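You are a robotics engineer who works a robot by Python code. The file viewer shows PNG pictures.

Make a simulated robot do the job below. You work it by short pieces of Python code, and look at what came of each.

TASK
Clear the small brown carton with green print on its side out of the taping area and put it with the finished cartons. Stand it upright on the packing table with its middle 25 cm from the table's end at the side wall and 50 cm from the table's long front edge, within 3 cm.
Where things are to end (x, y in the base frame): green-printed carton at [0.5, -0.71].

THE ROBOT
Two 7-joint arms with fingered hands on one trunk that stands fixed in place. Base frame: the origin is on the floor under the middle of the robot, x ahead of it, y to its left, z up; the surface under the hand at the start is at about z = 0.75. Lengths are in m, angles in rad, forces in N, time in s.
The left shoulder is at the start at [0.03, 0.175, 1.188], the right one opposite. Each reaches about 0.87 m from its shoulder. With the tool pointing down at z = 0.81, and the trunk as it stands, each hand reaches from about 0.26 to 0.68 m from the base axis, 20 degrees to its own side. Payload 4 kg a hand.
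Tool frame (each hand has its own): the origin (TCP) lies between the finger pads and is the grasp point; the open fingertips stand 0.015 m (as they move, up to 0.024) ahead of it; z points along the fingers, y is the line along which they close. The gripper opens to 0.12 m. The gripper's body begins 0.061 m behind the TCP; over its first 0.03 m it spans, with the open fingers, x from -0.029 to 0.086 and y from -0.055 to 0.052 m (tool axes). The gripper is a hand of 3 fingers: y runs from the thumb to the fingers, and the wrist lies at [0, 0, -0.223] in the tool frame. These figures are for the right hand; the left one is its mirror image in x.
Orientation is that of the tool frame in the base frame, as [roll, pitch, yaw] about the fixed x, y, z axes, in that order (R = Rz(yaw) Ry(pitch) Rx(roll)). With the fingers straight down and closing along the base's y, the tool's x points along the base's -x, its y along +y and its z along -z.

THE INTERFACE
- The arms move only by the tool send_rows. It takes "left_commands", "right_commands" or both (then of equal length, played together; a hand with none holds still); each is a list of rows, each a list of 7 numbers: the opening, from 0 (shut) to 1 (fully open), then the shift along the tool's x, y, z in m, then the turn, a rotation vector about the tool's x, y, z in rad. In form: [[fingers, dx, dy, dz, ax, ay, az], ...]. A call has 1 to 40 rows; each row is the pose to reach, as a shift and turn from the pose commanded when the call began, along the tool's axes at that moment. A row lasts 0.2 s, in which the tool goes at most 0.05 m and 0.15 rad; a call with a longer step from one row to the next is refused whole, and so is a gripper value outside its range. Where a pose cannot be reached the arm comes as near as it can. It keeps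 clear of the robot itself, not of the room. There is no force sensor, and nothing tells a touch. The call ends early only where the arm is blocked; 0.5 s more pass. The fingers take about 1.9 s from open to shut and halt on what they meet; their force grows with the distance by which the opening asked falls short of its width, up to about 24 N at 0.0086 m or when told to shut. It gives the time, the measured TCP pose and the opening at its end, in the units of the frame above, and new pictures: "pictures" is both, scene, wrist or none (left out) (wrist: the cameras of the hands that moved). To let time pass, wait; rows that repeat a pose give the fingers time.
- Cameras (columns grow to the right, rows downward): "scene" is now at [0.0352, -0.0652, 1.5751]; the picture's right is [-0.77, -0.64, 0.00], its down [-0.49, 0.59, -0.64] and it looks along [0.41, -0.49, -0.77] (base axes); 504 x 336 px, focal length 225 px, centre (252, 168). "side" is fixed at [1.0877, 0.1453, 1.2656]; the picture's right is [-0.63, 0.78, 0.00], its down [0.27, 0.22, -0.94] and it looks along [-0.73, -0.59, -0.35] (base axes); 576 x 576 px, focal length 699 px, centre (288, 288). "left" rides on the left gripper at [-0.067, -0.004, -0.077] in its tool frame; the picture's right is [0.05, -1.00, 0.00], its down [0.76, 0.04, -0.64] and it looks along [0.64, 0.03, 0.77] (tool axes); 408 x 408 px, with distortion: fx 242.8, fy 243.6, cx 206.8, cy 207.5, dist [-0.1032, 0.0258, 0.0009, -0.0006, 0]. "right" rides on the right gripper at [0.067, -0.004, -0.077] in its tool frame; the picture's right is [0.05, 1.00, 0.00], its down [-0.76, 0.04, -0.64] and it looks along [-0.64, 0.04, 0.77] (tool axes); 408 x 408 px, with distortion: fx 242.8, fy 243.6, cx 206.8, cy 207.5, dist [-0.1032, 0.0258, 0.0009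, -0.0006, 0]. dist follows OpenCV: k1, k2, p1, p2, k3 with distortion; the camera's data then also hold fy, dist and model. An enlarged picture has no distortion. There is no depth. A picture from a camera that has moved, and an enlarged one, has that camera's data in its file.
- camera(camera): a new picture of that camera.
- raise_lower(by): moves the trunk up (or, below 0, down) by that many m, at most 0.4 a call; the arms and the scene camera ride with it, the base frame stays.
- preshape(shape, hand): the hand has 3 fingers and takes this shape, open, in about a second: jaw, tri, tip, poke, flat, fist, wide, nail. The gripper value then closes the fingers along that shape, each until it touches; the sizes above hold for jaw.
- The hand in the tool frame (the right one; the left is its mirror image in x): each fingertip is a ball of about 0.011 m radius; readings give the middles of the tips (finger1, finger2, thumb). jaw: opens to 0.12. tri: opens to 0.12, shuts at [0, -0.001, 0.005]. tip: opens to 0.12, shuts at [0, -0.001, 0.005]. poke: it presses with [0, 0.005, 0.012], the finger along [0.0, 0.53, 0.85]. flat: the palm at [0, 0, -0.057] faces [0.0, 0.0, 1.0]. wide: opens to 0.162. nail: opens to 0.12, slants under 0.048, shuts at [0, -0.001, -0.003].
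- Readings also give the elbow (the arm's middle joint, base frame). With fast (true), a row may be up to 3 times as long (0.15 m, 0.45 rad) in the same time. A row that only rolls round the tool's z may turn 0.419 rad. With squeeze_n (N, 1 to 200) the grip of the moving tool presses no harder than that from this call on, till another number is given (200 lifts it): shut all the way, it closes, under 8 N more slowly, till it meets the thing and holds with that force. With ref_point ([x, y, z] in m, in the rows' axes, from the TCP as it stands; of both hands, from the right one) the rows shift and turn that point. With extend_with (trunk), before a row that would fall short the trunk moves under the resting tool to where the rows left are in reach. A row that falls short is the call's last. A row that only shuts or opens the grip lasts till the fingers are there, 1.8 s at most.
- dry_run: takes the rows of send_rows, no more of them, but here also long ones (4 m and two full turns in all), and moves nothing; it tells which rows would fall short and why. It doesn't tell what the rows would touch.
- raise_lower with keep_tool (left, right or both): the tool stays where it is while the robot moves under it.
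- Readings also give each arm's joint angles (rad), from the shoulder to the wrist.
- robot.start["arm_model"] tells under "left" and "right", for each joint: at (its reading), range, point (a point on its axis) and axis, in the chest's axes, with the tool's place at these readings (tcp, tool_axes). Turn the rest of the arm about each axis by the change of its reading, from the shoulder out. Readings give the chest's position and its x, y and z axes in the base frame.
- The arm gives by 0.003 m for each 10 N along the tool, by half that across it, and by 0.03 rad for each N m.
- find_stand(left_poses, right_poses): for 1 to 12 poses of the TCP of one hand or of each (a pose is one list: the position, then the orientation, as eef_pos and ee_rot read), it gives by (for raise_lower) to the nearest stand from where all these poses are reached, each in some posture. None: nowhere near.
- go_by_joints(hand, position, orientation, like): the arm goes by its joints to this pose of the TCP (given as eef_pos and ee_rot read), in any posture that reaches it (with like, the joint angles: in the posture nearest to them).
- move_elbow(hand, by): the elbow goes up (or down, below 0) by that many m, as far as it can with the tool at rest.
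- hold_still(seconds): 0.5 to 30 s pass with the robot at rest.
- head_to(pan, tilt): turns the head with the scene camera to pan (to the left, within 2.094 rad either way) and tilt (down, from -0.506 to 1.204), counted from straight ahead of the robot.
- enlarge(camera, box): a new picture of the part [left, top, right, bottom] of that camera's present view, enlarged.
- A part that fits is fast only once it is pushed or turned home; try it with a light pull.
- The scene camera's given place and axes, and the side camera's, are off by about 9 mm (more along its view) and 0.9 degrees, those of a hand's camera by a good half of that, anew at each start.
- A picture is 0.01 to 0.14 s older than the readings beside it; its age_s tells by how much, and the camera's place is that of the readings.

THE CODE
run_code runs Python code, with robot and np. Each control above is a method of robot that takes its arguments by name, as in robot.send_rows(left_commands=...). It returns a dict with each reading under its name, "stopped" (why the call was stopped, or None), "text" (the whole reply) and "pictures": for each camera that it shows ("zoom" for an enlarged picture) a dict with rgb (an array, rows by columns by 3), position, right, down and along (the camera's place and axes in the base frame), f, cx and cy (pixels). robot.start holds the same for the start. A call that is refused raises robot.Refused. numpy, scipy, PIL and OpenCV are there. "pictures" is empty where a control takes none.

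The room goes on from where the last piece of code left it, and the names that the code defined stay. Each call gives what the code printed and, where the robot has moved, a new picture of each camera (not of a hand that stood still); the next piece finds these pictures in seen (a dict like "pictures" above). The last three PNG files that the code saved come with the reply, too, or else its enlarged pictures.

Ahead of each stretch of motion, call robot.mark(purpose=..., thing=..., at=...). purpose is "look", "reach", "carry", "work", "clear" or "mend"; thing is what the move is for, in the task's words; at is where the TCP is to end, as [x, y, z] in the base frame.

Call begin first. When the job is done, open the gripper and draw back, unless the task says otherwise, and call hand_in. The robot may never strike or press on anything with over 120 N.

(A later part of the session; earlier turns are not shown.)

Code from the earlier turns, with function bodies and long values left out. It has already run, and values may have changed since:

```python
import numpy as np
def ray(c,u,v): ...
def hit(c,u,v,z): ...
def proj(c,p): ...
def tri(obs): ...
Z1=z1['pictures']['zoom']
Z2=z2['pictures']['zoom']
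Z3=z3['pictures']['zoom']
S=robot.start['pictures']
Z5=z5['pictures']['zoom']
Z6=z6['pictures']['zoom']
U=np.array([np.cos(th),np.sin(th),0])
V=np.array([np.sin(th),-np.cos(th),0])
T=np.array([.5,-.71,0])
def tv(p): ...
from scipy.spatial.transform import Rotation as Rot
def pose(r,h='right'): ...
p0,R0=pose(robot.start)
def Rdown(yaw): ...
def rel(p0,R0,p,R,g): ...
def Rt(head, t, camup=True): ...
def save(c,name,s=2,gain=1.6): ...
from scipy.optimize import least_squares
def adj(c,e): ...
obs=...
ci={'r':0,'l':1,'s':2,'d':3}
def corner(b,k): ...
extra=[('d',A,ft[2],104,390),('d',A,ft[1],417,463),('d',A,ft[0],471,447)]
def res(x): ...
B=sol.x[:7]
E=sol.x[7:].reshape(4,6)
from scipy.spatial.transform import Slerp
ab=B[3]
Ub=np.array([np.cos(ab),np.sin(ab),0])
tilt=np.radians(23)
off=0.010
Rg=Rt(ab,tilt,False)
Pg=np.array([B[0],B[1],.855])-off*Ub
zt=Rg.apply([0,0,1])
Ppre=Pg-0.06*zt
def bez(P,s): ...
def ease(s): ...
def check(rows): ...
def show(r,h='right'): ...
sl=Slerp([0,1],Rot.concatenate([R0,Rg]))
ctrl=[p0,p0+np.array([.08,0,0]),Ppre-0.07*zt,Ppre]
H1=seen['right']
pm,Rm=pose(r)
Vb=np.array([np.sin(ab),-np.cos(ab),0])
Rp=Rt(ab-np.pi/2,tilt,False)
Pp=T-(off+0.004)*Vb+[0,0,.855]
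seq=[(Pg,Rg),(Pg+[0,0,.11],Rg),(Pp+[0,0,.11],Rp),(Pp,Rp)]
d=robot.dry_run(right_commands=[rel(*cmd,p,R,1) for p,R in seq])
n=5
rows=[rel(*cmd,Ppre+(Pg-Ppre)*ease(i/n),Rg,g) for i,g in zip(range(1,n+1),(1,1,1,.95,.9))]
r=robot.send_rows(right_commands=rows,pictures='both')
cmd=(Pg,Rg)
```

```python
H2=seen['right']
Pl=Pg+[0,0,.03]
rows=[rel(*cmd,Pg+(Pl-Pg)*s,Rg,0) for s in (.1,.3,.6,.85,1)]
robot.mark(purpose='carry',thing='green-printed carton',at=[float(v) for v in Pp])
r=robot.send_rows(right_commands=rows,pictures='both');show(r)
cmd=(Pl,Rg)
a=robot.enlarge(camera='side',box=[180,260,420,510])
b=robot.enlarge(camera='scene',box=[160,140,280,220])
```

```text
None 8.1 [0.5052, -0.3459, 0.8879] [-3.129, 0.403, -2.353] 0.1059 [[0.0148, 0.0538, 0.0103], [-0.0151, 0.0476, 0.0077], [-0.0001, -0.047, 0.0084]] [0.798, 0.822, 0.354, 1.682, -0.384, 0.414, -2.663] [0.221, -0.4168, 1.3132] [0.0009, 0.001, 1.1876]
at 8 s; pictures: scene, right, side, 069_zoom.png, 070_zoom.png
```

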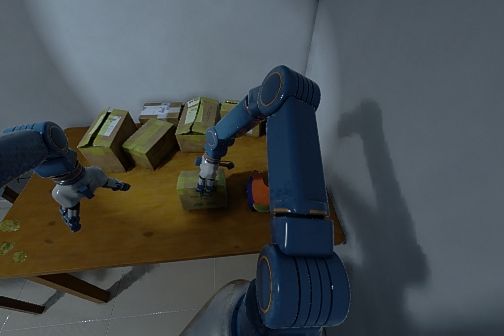

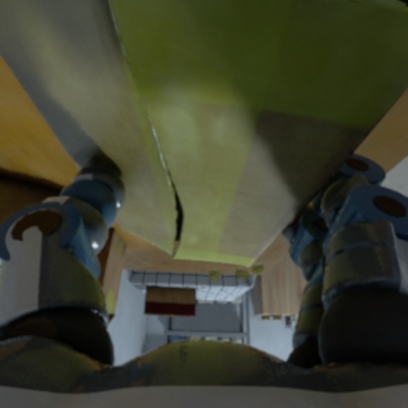

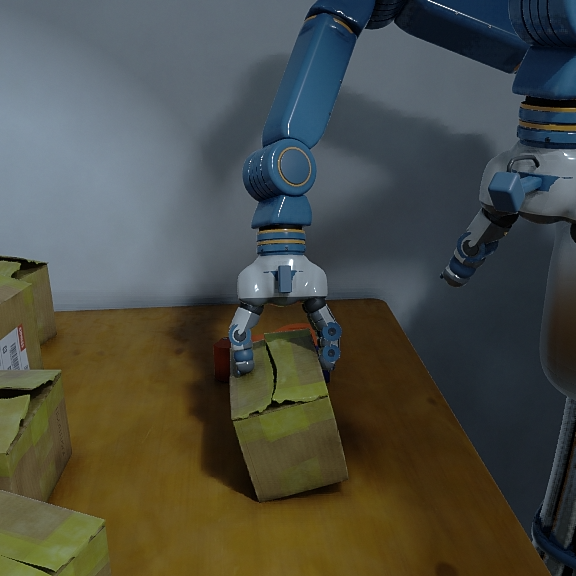

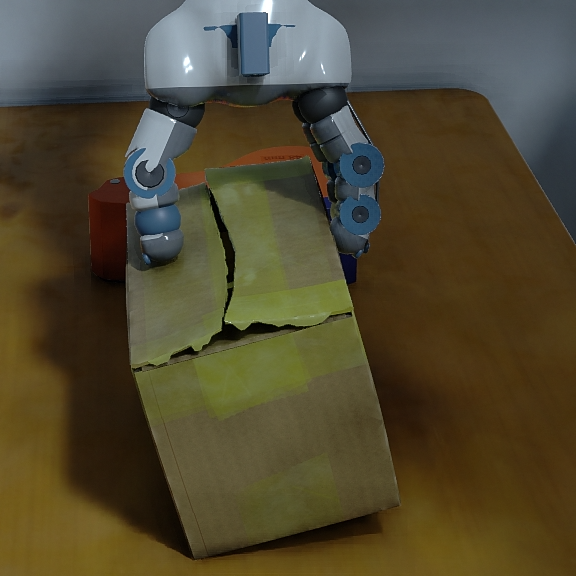

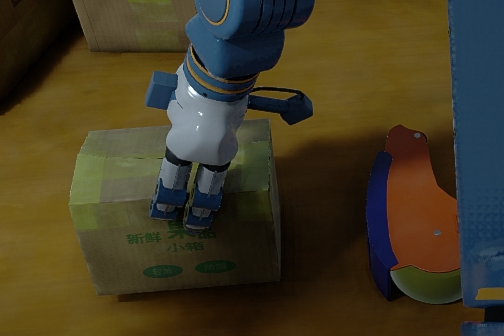

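```python
robot.mark(purpose='mend',thing='green-printed carton',at=[float(v) for v in Pl])
rows=[[g,0,0,0,0,0,0] for g in (.64,.69,.74,.79,.85)]
r=robot.send_rows(right_commands=rows,pictures='both');show(r)
a=robot.enlarge(camera='side',box=[180,260,420,510])
b=robot.enlarge(camera='scene',box=[170,150,260,215])
c=robot.enlarge(camera='side',box=[205,270,365,400])
```

```text
None 10.6 [0.5047, -0.3473, 0.885] [-3.14, 0.402, -2.359] 0.1365 [[0.0153, 0.079, 0.0001], [-0.0151, 0.0784, 0.0006], [-0.0004, -0.0797, -0.0022]] [0.801, 0.831, 0.358, 1.674, -0.38, 0.424, -2.665] [0.2238, -0.4158, 1.3127] [0.0012, 0.0007, 1.1875]
at 11 s; pictures: scene, right, side, 073_zoom.png, 074_zoom.png, 075_zoom.png
```

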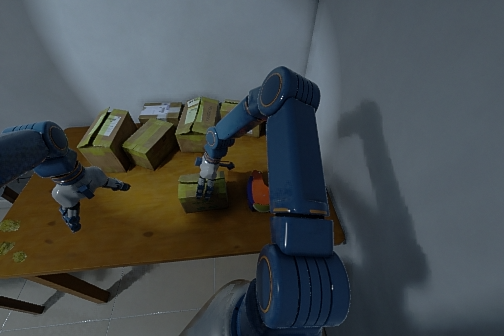

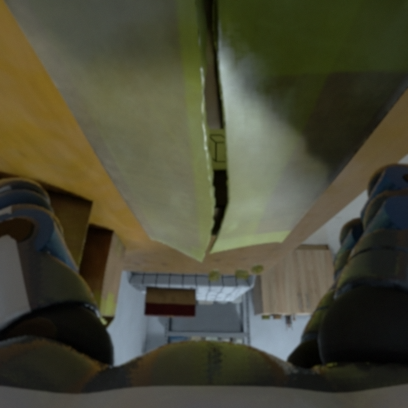

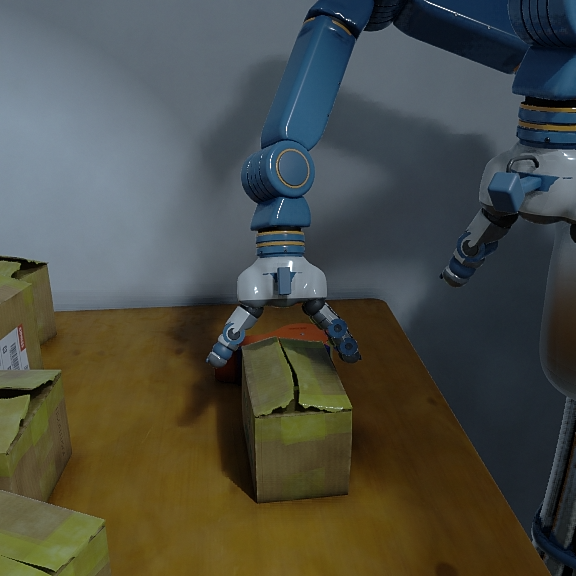

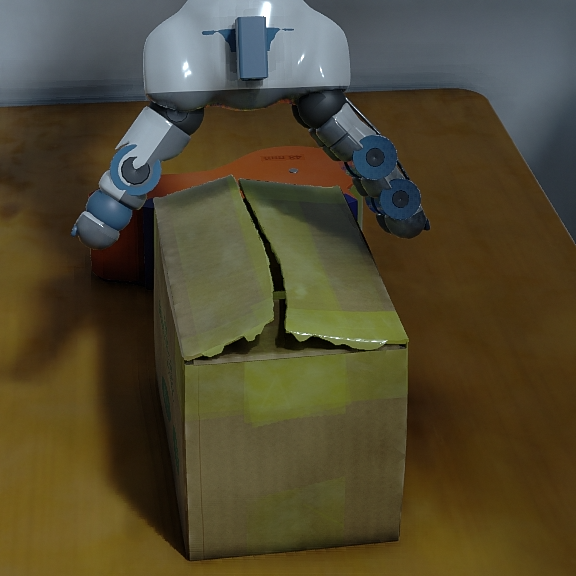

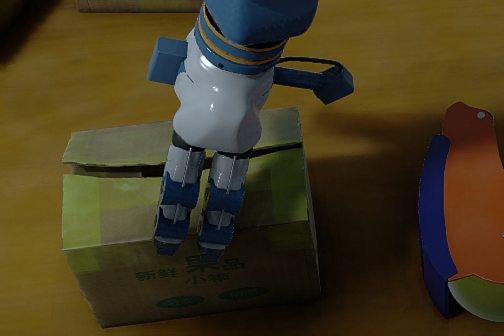

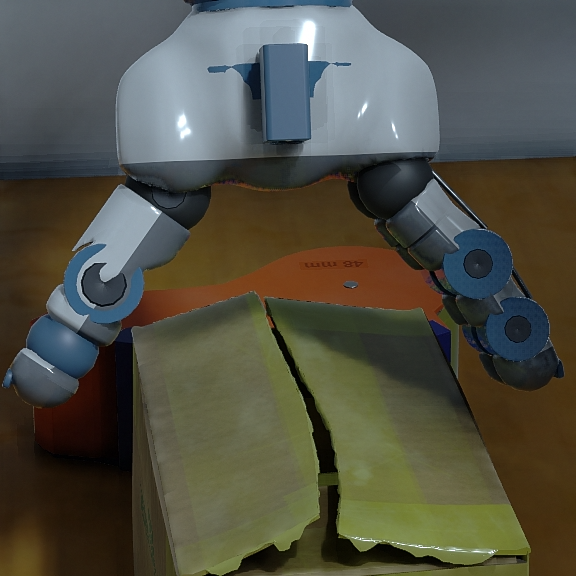

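```python
A2=a['pictures']['zoom'];B2=b['pictures']['zoom'];C2=c['pictures']['zoom'];H3=seen['right'];r3=r
p3,R3=pose(r3);ft3=[p3+R3.apply(f) for f in r3['right_fingertips']]
obs2=[('d',A2,(1,-1,1),408,345),('d',A2,(1,1,1),184,361),('d',A2,(-1,1,1),153,198),('d',A2,(-1,-1,1),340,187),('d',A2,(1,-1,0),400,541),('d',A2,(1,1,0),189,560),
('s',B2,(1,-1,1),62,249),('s',B2,(1,1,1),71,133),('s',B2,(-1,1,1),298,107),('s',B2,(-1,-1,1),307,221),('s',B2,(1,-1,0),102,327),('s',B2,(-1,-1,0),322,294),
('h',H3,(1,1,1),150,238),('h',H3,(1,-1,1),283,241)]
obsH1=[('h',H1,(-1,1,1),56,11),('h',H1,(-1,-1,1),370,28),('h',H1,(1,1,1),146,220),('h',H1,(1,-1,1),260,224)]
extra2=extra+[('d',C2,ft3[2],43,376),('d',C2,ft3[1],528,361)]
def adjk(n,c,E):
    if n in 'hr':   # hand camera: error fixed in camera's own axes
        M=np.c_[c['right'],c['down'],c['along']]
        return adj(c,np.r_[M@E[0,:3],M@E[0,3:]])
    return adj(c,E[ci[n]])
def res2(x):
    b=x[:7];E=x[7:31].reshape(4,6);b2=b.copy();b2[[0,1,3]]=x[31:34];r=[]
    for bb,ob in ((b,obs+obsH1),(b2,obs2)):
      for n,c,k,u,v in ob:
        q=corner(bb,k); sc=np.linalg.norm(q-c['position'])/c['f']
        r+=list((proj(adjk(n,c,E),q)-[u,v])*sc/0.001)
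    for n,c,q,u,v in extra2:
        sc=np.linalg.norm(q-c['position'])/c['f']
        r+=list((proj(adjk(n,c,E),q)-[u,v])*sc/0.0015)
    for i,s in enumerate((.55,.55,1,1)):
        r+=list(E[i,:3]/(0.006*s))+list(E[i,3:]/(0.01*s))
    return np.array(r)
s2=least_squares(res2,np.r_[B,np.zeros(24),B[[0,1,3]]],x_scale=.01)
cov=np.linalg.inv(s2.jac.T@s2.jac)
Bo=s2.x[:7];E2=s2.x[7:31].reshape(4,6);Bn=Bo.copy();Bn[[0,1,3]]=s2.x[31:34]
w=np.zeros(34);w[[2,6]]=1
print(Bo,Bn,np.degrees(Bn[3]),'top',Bn[2]+Bn[6],np.sqrt(w@cov@w));print(E2);print(s2.fun.round(1))
t1=robot.enlarge(camera='side',box=[200,300,270,375])
t2=robot.enlarge(camera='side',box=[295,295,370,370])
t3=robot.enlarge(camera='right',box=[0,130,408,408])
```

```text
[ 0.511  -0.3387  0.7519  0.7859  0.1731  0.1069  0.1142] [ 0.5051 -0.3349  0.7519  0.8356  0.1731  0.1069  0.1142] 47.877726323867776 top 0.8660965162383194 0.001096393400199133
[[ 0.0004  0.002  -0.0021 -0.0006 -0.0004  0.0085]
 [ 0.0013  0.0011  0.0009 -0.0059  0.0033  0.0008]
 [-0.0007 -0.0057 -0.0019  0.0081 -0.0007 -0.0098]
 [-0.0041 -0.0078  0.0019  0.0077 -0.01    0.0131]]
[ 0.1  0.  -1.1  1.1 -0.6 -1.4 -1.  -0.1 -0.2 -1.8  2.   2.1  0.8 -0.5
 -0.6 -1.5 -0.   0.6 -0.4 -0.1  1.   0.8  0.9  0.7  0.6 -0.3 -0.4 -0.2
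 -0.8 -0.3 -0.8 -0.3  0.1 -1.   0.1 -1.   0.8 -0.5 -0.   0.6 -0.5  0.7
  1.   0.2 -0.1  0.2  0.5 -0.6  0.2  0.1  0.2  0.6 -1.4  0.2 -0.4 -1.
  0.  -0.3  0.2  1.  -0.8  0.5 -0.1 -0.2 -0.5  0.3  1.3  0.9  0.8 -0.7
 -0.5 -1.1  0.3 -1.2 -0.7  0.2 -0.7  3.3  1.1  1.  -0.7 -0.4  2.1 -1.5
  0.5  0.4 -1.7 -0.4  0.5 -0.5 -0.8  1.1  0.1  0.6 -0.6 -0.1 -0.1  1.6
  0.4  0.3  0.3 -1.1  0.6  0.2 -0.1 -0.9 -0.3  0.8 -0.1 -1.  -0.7 -1.3
  0.3  0.8 -1.   1.3]
at 11 s; pictures: 077_zoom.png, 078_zoom.png, 079_zoom.png
```

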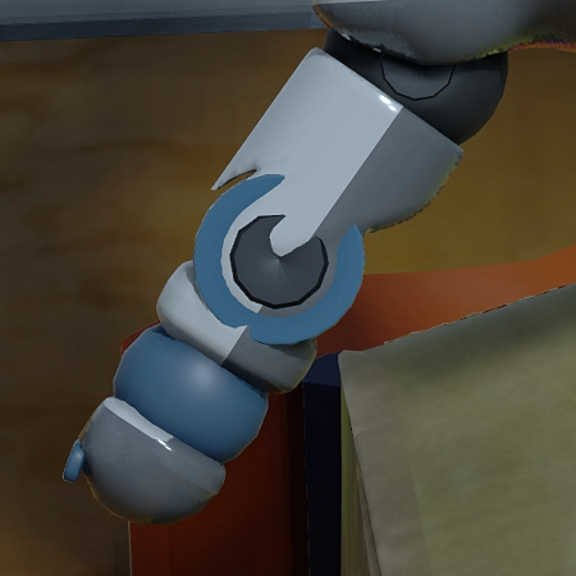

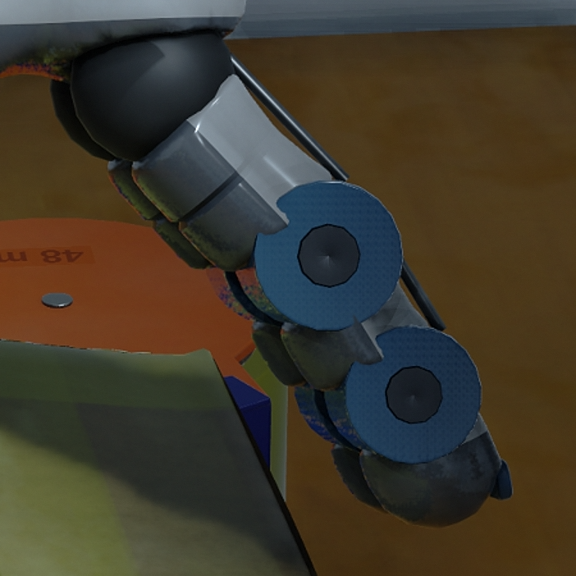

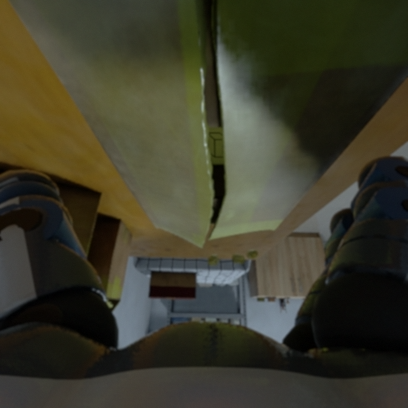

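```python
def frame(a): return np.array([np.cos(a),np.sin(a),0]),np.array([np.sin(a),-np.cos(a),0])
def grip_for(c,a,lift,tilt,off,sh,z):
    u,v=frame(a)
    return np.array([c[0],c[1],z+lift])-off*u+sh*v, Rt(a,tilt,False)
for tdeg in (18,19,20,21,23):
    t=np.radians(tdeg)
    g1=grip_for(Bn[:2],Bn[3],0,t,.010,.006,.862)
    cT=(T-0.005*V)[:2]
    seq=[g1,grip_for(Bn[:2],Bn[3],.03,t,.010,.006,.862),grip_for(cT,np.radians(-45),.03,t,.010,.006,.862),grip_for(cT,np.radians(-45),0,t,.010,.006,.862)]
    d=robot.dry_run(right_commands=[rel(*cmd,p,R,.85) for p,R in seq]);print(tdeg,d['text'].split('\n')[0])
# edges as the hand camera sees them
for uv in ((0,13),(75,128),(150,238),(408,95),(345,170),(283,241)):
    q=hit(adjk('h',H3,E2),*uv,.866);u,v=frame(Bn[3]);print(uv,(q-np.r_[Bn[:2],0])@u,(q-np.r_[Bn[:2],0])@v)
```

```text
18 every row is in reach
19 every row is in reach
20 every row is in reach
21 every row is in reach
23 every row is in reach
(0, 13) -0.07477545828170672 0.057306275808435586
(75, 128) -0.03604325791592978 0.05678296832120876
(150, 238) 0.08409191925751477 0.05394241576700359
(408, 95) -0.05245325355341829 -0.057768240898714275
(345, 170) -0.010996896285045885 -0.056826592093135585
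(283, 241) 0.08785156499205624 -0.054456558232708896
at 11 s; pictures: scene, side
```

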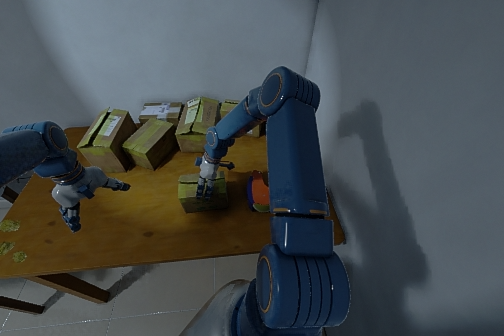

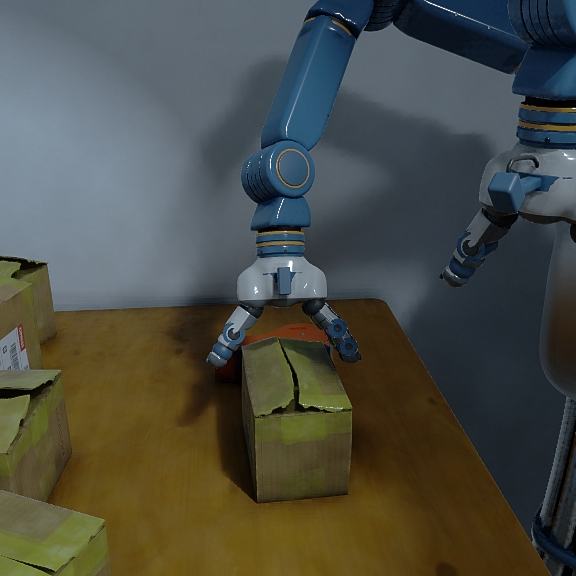

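```python
tilt=np.radians(19);off=.009;sh=.006;zg=.863
Pg2,Rg2=grip_for(Bn[:2],Bn[3],0,tilt,off,sh,zg)
sl=Slerp([0,1],Rot.concatenate([cmd[1],Rg2]));n=4
rows=[]
for i in range(1,n+1):
    s=ease(i/n);s2_=ease(min(1,i/3))
    p=cmd[0]+(Pg2-cmd[0])*np.array([s2_,s2_,s])
    rows.append(rel(*cmd,p,sl(s2_),.85))
rows.append(rel(*cmd,Pg2,Rg2,0))
print(check(rows),Pg2)
robot.mark(purpose='mend',thing='green-printed carton',at=[float(v) for v in Pg2])
r=robot.send_rows(right_commands=rows,pictures='both');show(r)
cmd=(Pg2,Rg2)
a=robot.enlarge(camera='side',box=[180,260,420,510])
b=robot.enlarge(camera='scene',box=[170,150,260,215])
c=robot.enlarge(camera='side',box=[205,290,365,420])
```

```text
(np.float64(0.007564168453919548), np.float64(0.04092771798039421)) [ 0.5035 -0.3456  0.863 ]
None 14.2 [0.5041, -0.3461, 0.8631] [3.136, 0.33, -2.309] 0.1073 [[0.0147, 0.0742, 0.0028], [-0.0152, 0.07, 0.0048], [0.0, -0.0553, 0.0045]] [0.735, 0.88, 0.291, 1.614, -0.431, 0.466, -2.648] [0.243, -0.4083, 1.2995] [0.0012, 0.0008, 1.1875]
at 14 s; pictures: scene, right, side, 087_zoom.png, 088_zoom.png, 089_zoom.png
```

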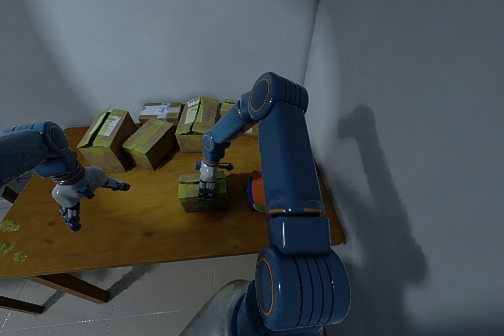

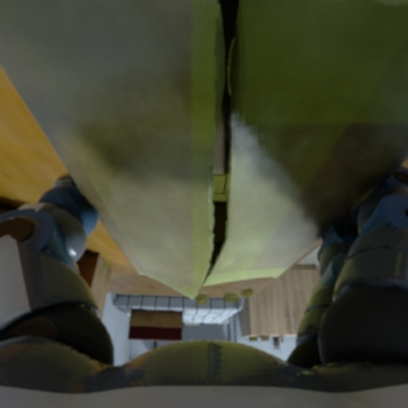

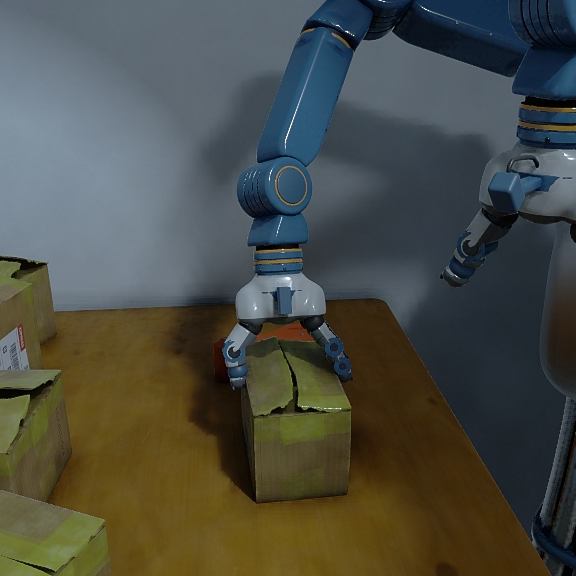

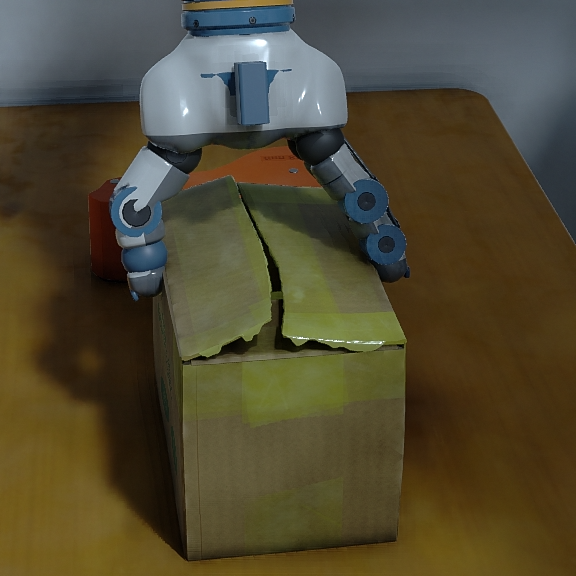

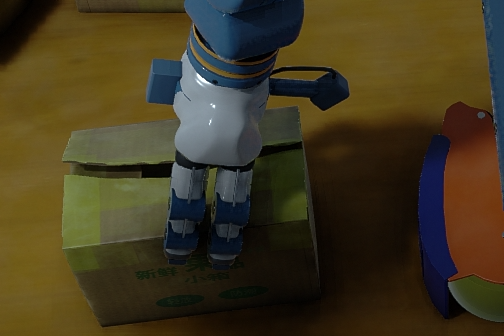

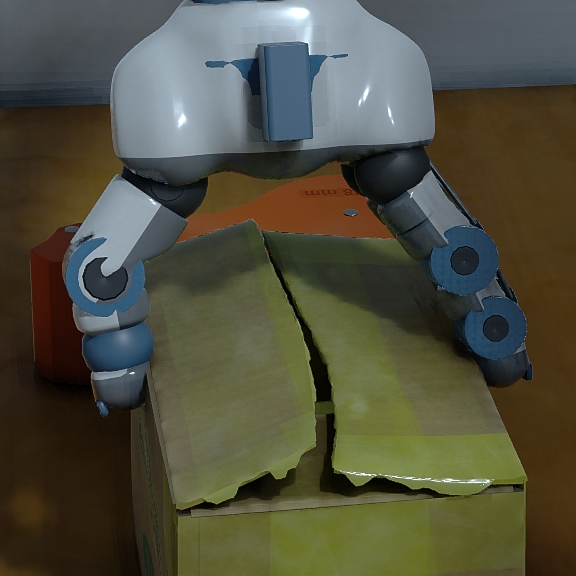

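```python
H4=seen['right'];A4=a['pictures']['zoom']
Pl=Pg2+[0,0,.025]
rows=[rel(*cmd,Pg2+(Pl-Pg2)*s,Rg2,0) for s in (.1,.3,.6,.85,1)]
robot.mark(purpose='carry',thing='green-printed carton',at=[.49,-.70,.863])
r=robot.send_rows(right_commands=rows,pictures='both');show(r)
cmd=(Pl,Rg2)
a=robot.enlarge(camera='side',box=[180,260,420,510])
b=robot.enlarge(camera='scene',box=[170,150,260,215])
c=robot.enlarge(camera='side',box=[205,270,365,400])
```

```text
None 16.3 [0.5041, -0.3472, 0.8881] [3.139, 0.33, -2.309] 0.1063 [[0.0147, 0.0742, 0.0028], [-0.0152, 0.07, 0.0048], [0.0, -0.0553, 0.0045]] [0.731, 0.822, 0.307, 1.644, -0.424, 0.492, -2.634] [0.2336, -0.4024, 1.3183] [0.0015, 0.0006, 1.1875]
at 16 s; pictures: scene, right, side, 092_zoom.png, 093_zoom.png, 094_zoom.png
```

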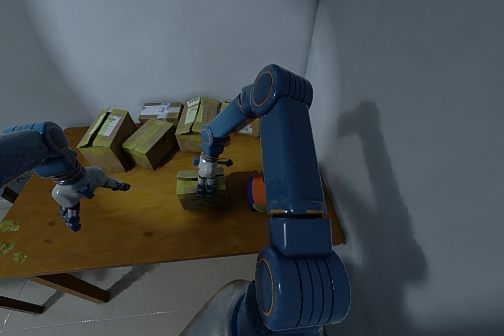

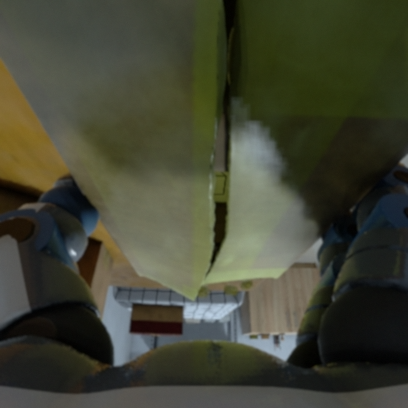

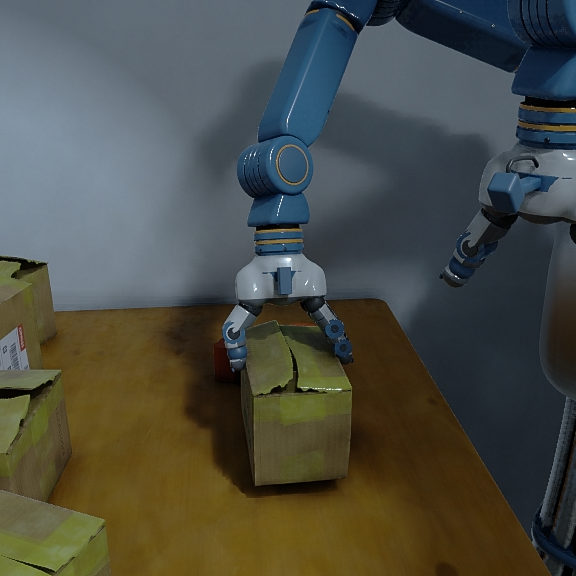

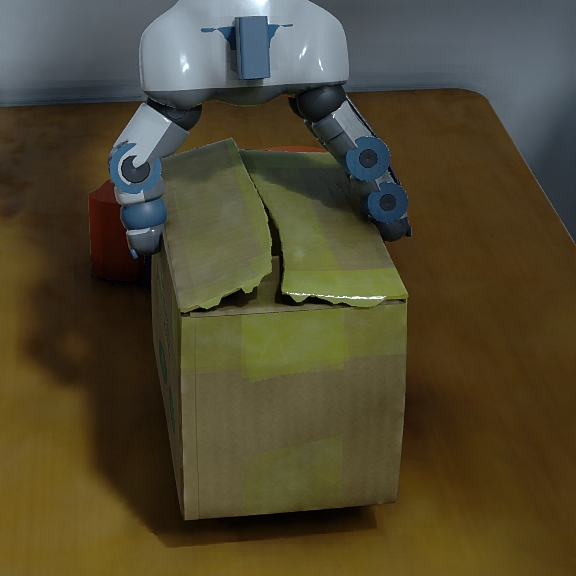

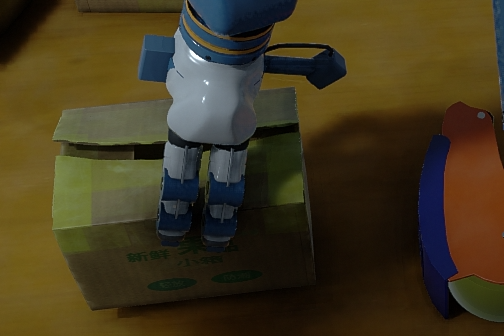

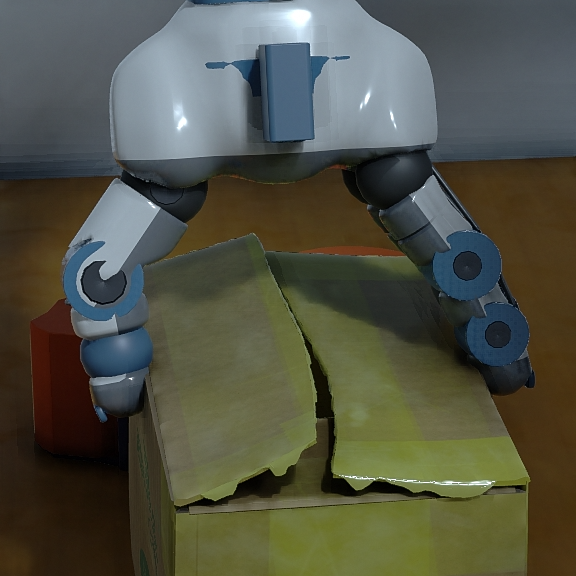

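```python
H5=seen['right'];r5=r;A5=a['pictures']['zoom']
e=robot.enlarge(camera='scene',box=[195,80,315,160]);EZ=e['pictures']['zoom'];save(EZ,'ez.png')
f=robot.enlarge(camera='side',box=[0,240,150,390]);FZ=f['pictures']['zoom'];save(FZ,'fz.png',1)
save(Z5,'z5.png')
```

```text
at 16 s; pictures: ez.png, fz.png, z5.png
```

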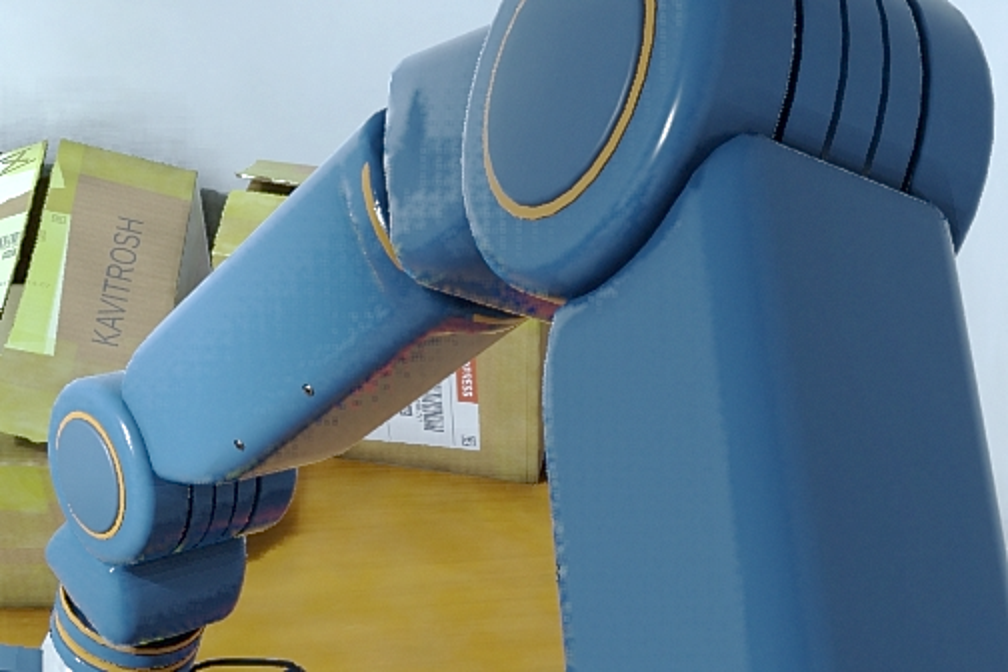

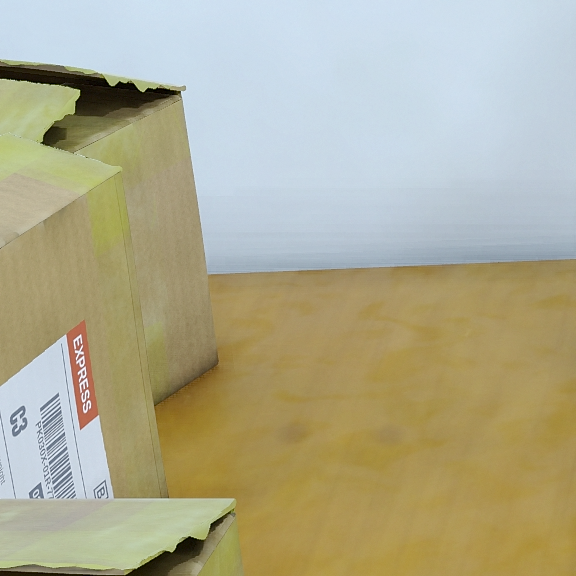

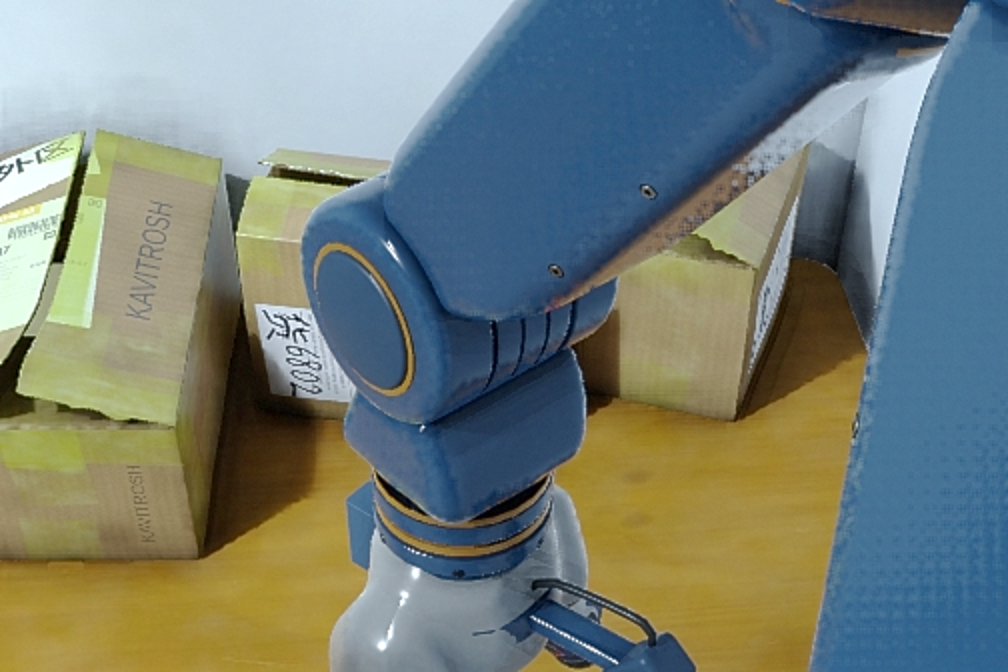

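```python
zt0=Bn[2]
def hs(c,u,v,z=zt0,k='s'): return hit(adjk(k,c,E2),u,v,z)
pts={'labR':hs(EZ,542/2,484/2),'labM':hs(EZ,350/2,459/2),'labL':hs(Z5,132,204),'thirdR':hs(Z5,736/2,420/2),'thirdL':hs(Z5,590/2,393/2),'thirdR side':hs(FZ,218,365,k='d'),
'kavR':hs(Z5,100,279),'kavRb':hs(Z5,243/2,305/2),'kavL':hs(Z2,236,159),'kavR side':hs(Z6,148,480,k='d'),'box2 front':hs(Z2,183,196),'corner':hs(S['side'],383,299,k='d'),'end':hs(S['side'],55,311,k='d'),'edge':hs(S['side'],533,576,k='d')}
for k,v in pts.items(): print(k,v,tv(v))
disp=[hs(Z1,u,v,.816) for u,v in ((360,77),(388,83),(349,101),(339,130),(338,180),(352,208),(400,130),(445,165),(446,200),(410,225))]+[hs(Z1,360,238),hs(Z3,92,208,k='d'),hs(Z3,110,214,k='d')]
print(np.array([tv(p) for p in disp]))
from scipy.spatial import ConvexHull
def rect(c,a,L,W):
    u,v=frame(a);return np.array([c[:2]+su*L/2*u[:2]+sv*W/2*v[:2] for su,sv in((1,1),(1,-1),(-1,-1),(-1,1))])
def dens(P,n=25): return np.concatenate([np.linspace(P[i],P[(i+1)%len(P)],n) for i in range(len(P))])
D=np.array(disp)[:,:2];D=D[ConvexHull(D).vertices]
OB={'disp':dens(D),'kav':dens(np.array([pts['kavL'],pts['kavR'],pts['kavRb']])[:,:2]),'lab':dens(np.array([pts['labL'],pts['labR'],pts['labR']+.1*V])[:,:2]),'third':dens(np.array([pts['thirdL'],pts['thirdR']])[:,:2])}
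def clear(c,a):
    u,v=frame(a);o={}
    for k,P in OB.items():
        d=P-c[:2];x=np.abs(d@u[:2])-Bn[4]/2;y=np.abs(d@v[:2])-Bn[5]/2
        o[k]=round(float(np.min(np.hypot(np.maximum(x,0),np.maximum(y,0)))),3)
    return o
c0=np.r_[Bn[:2],0]+0.0*U
cT=T-0.010*V
aT=np.radians(-45)
def uv(u,v): return T+u*U+v*V
ctrl=[c0,uv(.24,-.10),uv(.12,-.035),cT]
N=20
for i in range(N+1):
    s=ease(i/N);c=bez(ctrl,s);aa=Bn[3]+(aT-Bn[3])*ease(min(1,s*1.15))
    print(i,tv(c)[:2],round(np.degrees(aa)),clear(c,aa))
```

```text
labR [ 0.5684 -0.7756  0.7519] [0.0032 0.0947 0.7519]
labM [ 0.6784 -0.7162  0.7519] [0.1233 0.1291 0.7519]
labL [ 0.743  -0.6844  0.7519] [0.1918 0.1514 0.7519]
thirdR [ 0.4783 -0.8834  0.7519] [-0.1367  0.109   0.7519]
thirdL [ 0.5744 -0.8417  0.7519] [-0.0387  0.1463  0.7519]
thirdR side [ 0.4881 -0.8772  0.7519] [-0.1252  0.1114  0.7519]
kavR [ 0.6742 -0.5532  0.7519] [0.2341 0.0094 0.7519]
kavRb [ 0.8348 -0.757   0.7519] [0.2068 0.2675 0.7519]
kavL [ 0.8089 -0.447   0.7519] [0.4048 0.0275 0.7519]
kavR side [ 0.6792 -0.5526  0.7519] [0.2382 0.0125 0.7519]
box2 front [ 0.8113 -0.2859  0.7519] [ 0.519  -0.0862  0.7519]
corner [-0.0154 -0.5295  0.7519] [-0.2428 -0.4891  0.7519]
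end [ 0.4289 -0.9733  0.7519] [-0.2348  0.1387  0.7519]
edge [ 0.5112 -0.0215  0.7519] [ 0.4889 -0.4849  0.7519]
[[ 0.0615 -0.173   0.816 ]
 [ 0.0312 -0.1843  0.816 ]
 [ 0.0765 -0.2056  0.816 ]
 [ 0.0903 -0.2435  0.816 ]
 [ 0.0958 -0.3059  0.816 ]
 [ 0.0842 -0.3399  0.816 ]
 [ 0.0253 -0.2493  0.816 ]
 [-0.0159 -0.2975  0.816 ]
 [-0.0107 -0.339   0.816 ]
 [ 0.0288 -0.364   0.816 ]
 [ 0.0762 -0.3393  0.7519]
 [ 0.0583 -0.1656  0.7519]
 [ 0.0664 -0.1761  0.7519]]
0 [ 0.2656 -0.2649] 48 {'disp': 0.08, 'kav': 0.218, 'lab': 0.34, 'third': 0.416}
1 [ 0.2651 -0.2613] 48 {'disp': 0.08, 'kav': 0.215, 'lab': 0.336, 'third': 0.413}
2 [ 0.2633 -0.2513] 48 {'disp': 0.078, 'kav': 0.205, 'lab': 0.326, 'third': 0.404}
3 [ 0.2599 -0.2359] 47 {'disp': 0.077, 'kav': 0.191, 'lab': 0.312, 'third': 0.39}
4 [ 0.2547 -0.2166] 44 {'disp': 0.075, 'kav': 0.173, 'lab': 0.295, 'third': 0.372}
5 [ 0.2471 -0.1947] 40 {'disp': 0.073, 'kav': 0.151, 'lab': 0.277, 'third': 0.353}
6 [ 0.2368 -0.1714] 34 {'disp': 0.071, 'kav': 0.12, 'lab': 0.26, 'third': 0.334}
7 [ 0.2236 -0.148 ] 25 {'disp': 0.071, 'kav': 0.083, 'lab': 0.24, 'third': 0.317}
8 [ 0.2076 -0.1253] 15 {'disp': 0.061, 'kav': 0.048, 'lab': 0.198, 'third': 0.305}
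9 [ 0.189  -0.1041] 3 {'disp': 0.052, 'kav': 0.022, 'lab': 0.159, 'third': 0.285}
10 [ 0.1682 -0.085 ] -9 {'disp': 0.044, 'kav': 0.029, 'lab': 0.125, 'third': 0.251}
11 [ 0.1458 -0.0682] -20 {'disp': 0.039, 'kav': 0.022, 'lab': 0.097, 'third': 0.207}
12 [ 0.1226 -0.0539] -30 {'disp': 0.038, 'kav': 0.036, 'lab': 0.075, 'third': 0.168}
13 [ 0.0993 -0.042 ] -38 {'disp': 0.042, 'kav': 0.066, 'lab': 0.058, 'third': 0.136}
14 [ 0.0768 -0.0324] -42 {'disp': 0.047, 'kav': 0.094, 'lab': 0.043, 'third': 0.112}
15 [ 0.0559 -0.0249] -45 {'disp': 0.054, 'kav': 0.117, 'lab': 0.032, 'third': 0.094}
16 [ 0.0373 -0.0192] -45 {'disp': 0.06, 'kav': 0.136, 'lab': 0.027, 'third': 0.082}
17 [ 0.0218 -0.015 ] -45 {'disp': 0.064, 'kav': 0.15, 'lab': 0.023, 'third': 0.072}
18 [ 0.0101 -0.0122] -45 {'disp': 0.066, 'kav': 0.162, 'lab': 0.02, 'third': 0.065}
19 [ 0.0026 -0.0106] -45 {'disp': 0.068, 'kav': 0.169, 'lab': 0.019, 'third': 0.061}
20 [-0.   -0.01] -45 {'disp': 0.069, 'kav': 0.172, 'lab': 0.018, 'third': 0.06}
at 16 s; pictures: none, as the robot has not moved
```

```python
cF=adjk('d',FZ,E2)
for uvp in ((167,497),(122,170)):
    o,d=ray(cF,*uvp); s=(0.003-(o-T)@U)/(d@U); print('lab edge',tv(o+s*d))
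o,d=ray(adjk('d',Z6,E2),126,309); s=(0.236-(o-T)@U)/(d@U); print('kav top',tv(o+s*d))
print('kav top scene',tv(hs(Z5,176/2,427/2,(o+s*d)[2])))
from scipy.optimize import minimize
cT=T-0.012*V
def path(x,s):
    c=bez([c0,uv(x[0],x[1]),uv(x[2],x[3]),cT],s)
    q=np.clip((s-x[4])/(x[5]-x[4]),0,1)
    return c,Bn[3]+(aT-Bn[3])*ease(q)
def clr(c,a):
    u,v=frame(a);o=[]
    for k in ('disp','kav'):
        d=OB[k]-c[:2];x=np.abs(d@u[:2])-Bn[4]/2;y=np.abs(d@v[:2])-Bn[5]/2
        o.append(np.min(np.hypot(np.maximum(x,0),np.maximum(y,0))))
    return min(o)
xs=np.array([.21,-.15,.12,-.04,0.0,.8])
def cost(x):
    m=np.array([clr(*path(x,s)) for s in np.linspace(0,1,50)])
    return -np.min(m)+0.3*np.sum((x[:4]-xs[:4])**2)+0.02*np.sum((x[4:]-xs[4:])**2)+max(0,-x[4])+max(0,x[5]-1)
o=minimize(cost,xs,method='Nelder-Mead',options=dict(maxiter=1200));xo=o.x;print(xo)
# carton's middle relative to the commanded TCP
u2,v2=frame(Bn[3]);shh=0.0073
N=24;rows=[];poses=[]
for i in range(1,N+1):
    s=ease(i/N);c,aa=path(xo,s)
    lift=.025+.012*np.sin(np.pi*s)-.008*s
    p,R=grip_for(c,aa,lift,tilt,off,sh,zg);poses.append((p,R));rows.append(rel(*cmd,p,R,0))
    print(i,tv(c)[:2],round(np.degrees(aa)),clear(c,aa))
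print(check(rows))
print(robot.dry_run(right_commands=rows+[rel(*cmd,*grip_for(T-.008*V,aT,-.002,tilt,off,sh,zg),0)])['text'])
```

```text
lab edge [0.003  0.1035 0.7518]
lab edge [0.003  0.103  0.8949]
kav top [0.236  0.0128 0.8692]
kav top scene [0.2331 0.0059 0.8692]
[ 0.1982 -0.1153  0.1293 -0.0384 -0.      1.    ]
1 [ 0.2646 -0.2626] 48 {'disp': 0.079, 'kav': 0.216, 'lab': 0.337, 'third': 0.414}
2 [ 0.2616 -0.2561] 48 {'disp': 0.076, 'kav': 0.21, 'lab': 0.33, 'third': 0.407}
3 [ 0.2569 -0.246 ] 47 {'disp': 0.073, 'kav': 0.2, 'lab': 0.32, 'third': 0.396}
4 [ 0.2506 -0.2328] 46 {'disp': 0.068, 'kav': 0.188, 'lab': 0.306, 'third': 0.382}
5 [ 0.2428 -0.2173] 45 {'disp': 0.063, 'kav': 0.173, 'lab': 0.291, 'third': 0.366}
6 [ 0.2337 -0.2   ] 42 {'disp': 0.058, 'kav': 0.156, 'lab': 0.276, 'third': 0.349}
7 [ 0.2233 -0.1817] 38 {'disp': 0.053, 'kav': 0.135, 'lab': 0.26, 'third': 0.332}
8 [ 0.2119 -0.1628] 32 {'disp': 0.049, 'kav': 0.107, 'lab': 0.246, 'third': 0.315}
9 [ 0.1993 -0.144 ] 26 {'disp': 0.048, 'kav': 0.078, 'lab': 0.229, 'third': 0.301}
10 [ 0.1858 -0.1258] 18 {'disp': 0.043, 'kav': 0.05, 'lab': 0.197, 'third': 0.289}
11 [ 0.1713 -0.1084] 10 {'disp': 0.038, 'kav': 0.033, 'lab': 0.166, 'third': 0.275}
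12 [ 0.156  -0.0923] 1 {'disp': 0.035, 'kav': 0.04, 'lab': 0.137, 'third': 0.254}
13 [ 0.14   -0.0775] -7 {'disp': 0.033, 'kav': 0.04, 'lab': 0.111, 'third': 0.226}
14 [ 0.1234 -0.0644] -15 {'disp': 0.034, 'kav': 0.033, 'lab': 0.089, 'third': 0.193}
15 [ 0.1065 -0.0529] -23 {'disp': 0.036, 'kav': 0.045, 'lab': 0.07, 'third': 0.163}
16 [ 0.0894 -0.0431] -30 {'disp': 0.04, 'kav': 0.067, 'lab': 0.055, 'third': 0.136}
17 [ 0.0726 -0.0349] -35 {'disp': 0.045, 'kav': 0.089, 'lab': 0.043, 'third': 0.114}
18 [ 0.0564 -0.0282] -39 {'disp': 0.05, 'kav': 0.109, 'lab': 0.032, 'third': 0.097}
19 [ 0.0413 -0.0228] -42 {'disp': 0.055, 'kav': 0.128, 'lab': 0.028, 'third': 0.086}
20 [ 0.0278 -0.0187] -44 {'disp': 0.059, 'kav': 0.143, 'lab': 0.026, 'third': 0.077}
21 [ 0.0163 -0.0157] -45 {'disp': 0.062, 'kav': 0.155, 'lab': 0.024, 'third': 0.071}
22 [ 0.0076 -0.0136] -45 {'disp': 0.065, 'kav': 0.164, 'lab': 0.022, 'third': 0.066}
23 [ 0.002  -0.0124] -45 {'disp': 0.066, 'kav': 0.17, 'lab': 0.021, 'third': 0.063}
24 [-0.    -0.012] -45 {'disp': 0.067, 'kav': 0.172, 'lab': 0.02, 'third': 0.062}
(np.float64(0.021875343816777935), np.float64(0.15083604245202903))
every row is in reach
right fingertips at the last pose, as now bent (base frame): [[0.526, -0.641, 0.856], [0.544, -0.665, 0.863], [0.446, -0.743, 0.859]]
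at 16 s; pictures: scene, side
```

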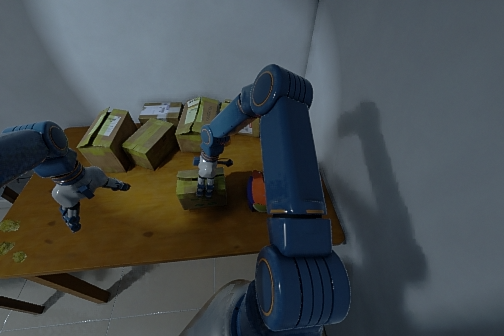

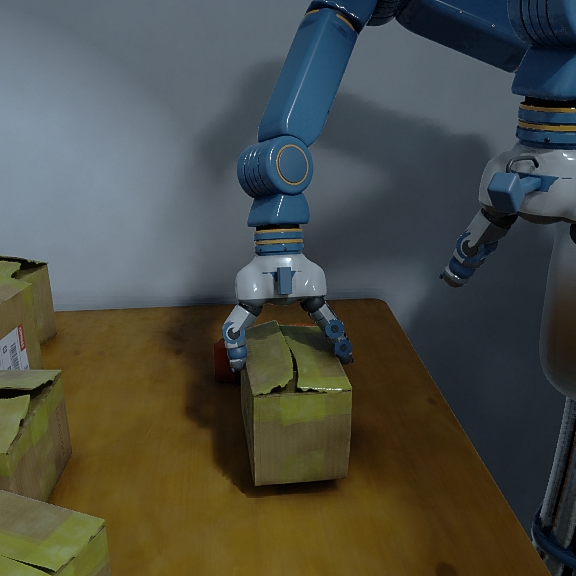

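```python
N=27;rows=[];poses=[]
for i in range(1,N+1):
    s=ease(i/N);c,aa=path(xo,s)
    lift=.025+.012*np.sin(np.pi*s)-.010*s
    p,R=grip_for(c,aa,lift,tilt,off,sh,zg);poses.append((p,R));rows.append(rel(*cmd,p,R,0))
print(check(rows))
Pend,Rend=grip_for(T-.008*V,aT,0,tilt,off,sh,zg)
robot.mark(purpose='carry',thing='green-printed carton',at=[float(v) for v in Pend])
r=robot.send_rows(right_commands=rows,pictures='both');show(r);print(poses[-1][0])
cmd=poses[-1]
a=robot.enlarge(camera='side',box=[0,200,240,440])
b=robot.enlarge(camera='scene',box=[205,90,325,180])
```

```text
(np.float64(0.019437870257076415), np.float64(0.13488623883264783))
None 22.3 [0.4807, -0.7012, 0.8789] [-3.136, 0.329, 2.358] 0.1052 [[0.0146, 0.0749, 0.0022], [-0.0152, 0.07, 0.0048], [0.0, -0.053, 0.004]] [0.84, 1.131, -0.108, 0.681, -0.133, 0.737, -1.613] [0.24, -0.4359, 1.2093] [0.0015, 0.0004, 1.1875]
[ 0.481  -0.6993  0.878 ]
at 22 s; pictures: scene, right, side, 101_zoom.png, 102_zoom.png
```

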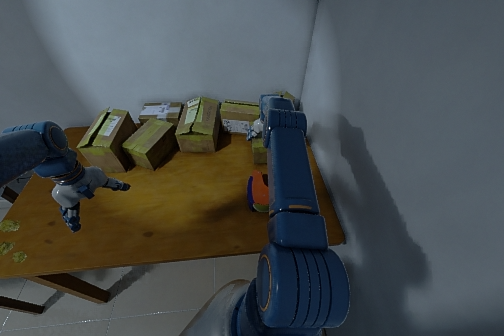

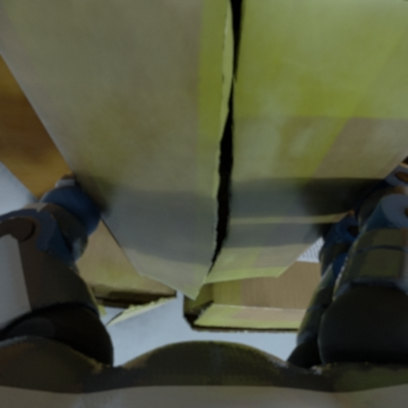

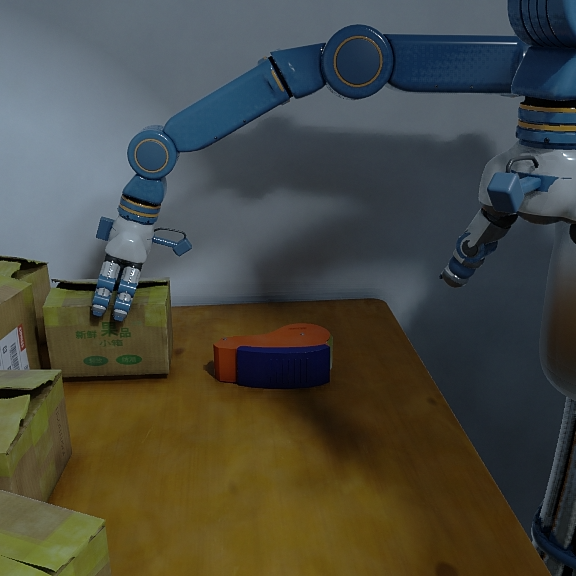

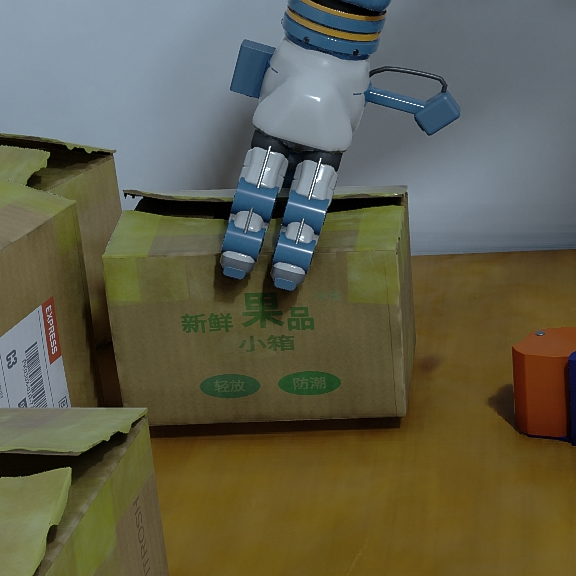

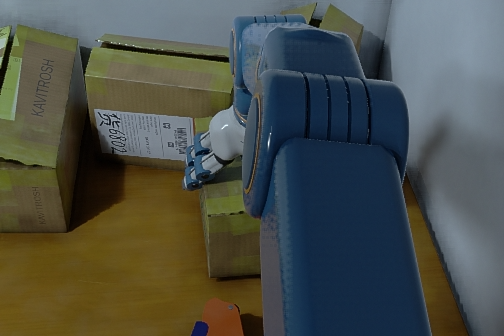

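```python
Pend,Rend=grip_for(T-.007*V,aT,-.002,tilt,off,sh,zg)
rows=[rel(*cmd,cmd[0]+(Pend-cmd[0])*s,Rend,0) for s in (.25,.6,.88,1)]
robot.mark(purpose='carry',thing='green-printed carton',at=[float(v) for v in Pend])
r=robot.send_rows(right_commands=rows,pictures='scene');show(r)
cmd=(Pend,Rend)
a=robot.enlarge(camera='side',box=[0,230,200,430])
assert r['stopped'] is None and abs(r['right_eef_pos'][2]-Pend[2])<.005
uT,vT=frame(aT)
Pout=Pend+np.array([0,0,.15])-0.09*uT
ctrl=[Pend,Pend+[0,0,.07],Pend+[0,0,.13]-.03*uT,Pout]
rows=[[.72,0,0,0,0,0,0],[.9,0,0,0,0,0,0]]+[rel(*cmd,bez(ctrl,ease(i/8)),Rend,1) for i in range(1,9)]
print(check(rows))
robot.mark(purpose='clear',thing='green-printed carton',at=[float(v) for v in Pout])
r=robot.send_rows(right_commands=rows,pictures='both');show(r)
cmd=(Pout,Rend)
a2=robot.enlarge(camera='side',box=[0,230,200,430])
b2=robot.enlarge(camera='scene',box=[205,90,325,180])
```

```text
None 23.3 [0.4841, -0.7053, 0.8647] [-3.139, 0.331, 2.357] 0.1055 [[0.0146, 0.0749, 0.0022], [-0.0155, 0.0712, 0.004], [0.0003, -0.0532, 0.0037]] [0.853, 1.206, -0.098, 0.571, -0.127, 0.77, -1.623] [0.2392, -0.4354, 1.1834] [0.001, 0.0007, 1.1876]
(np.float64(0.034044986917366786), np.float64(0.0))
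None 27.3 [0.4196, -0.6385, 1.0119] [-3.138, 0.331, 2.357] 0.1611 [[0.0156, 0.0887, -0.0064], [-0.0161, 0.0894, -0.0081], [-0.0001, -0.0901, -0.0112]] [0.731, 0.571, -0.161, 1.407, -0.197, 0.578, -1.536] [0.1838, -0.3979, 1.3821] [0.0011, 0.0007, 1.1875]
at 27 s; pictures: scene, right, side, 105_zoom.png, 107_zoom.png, 108_zoom.png
```

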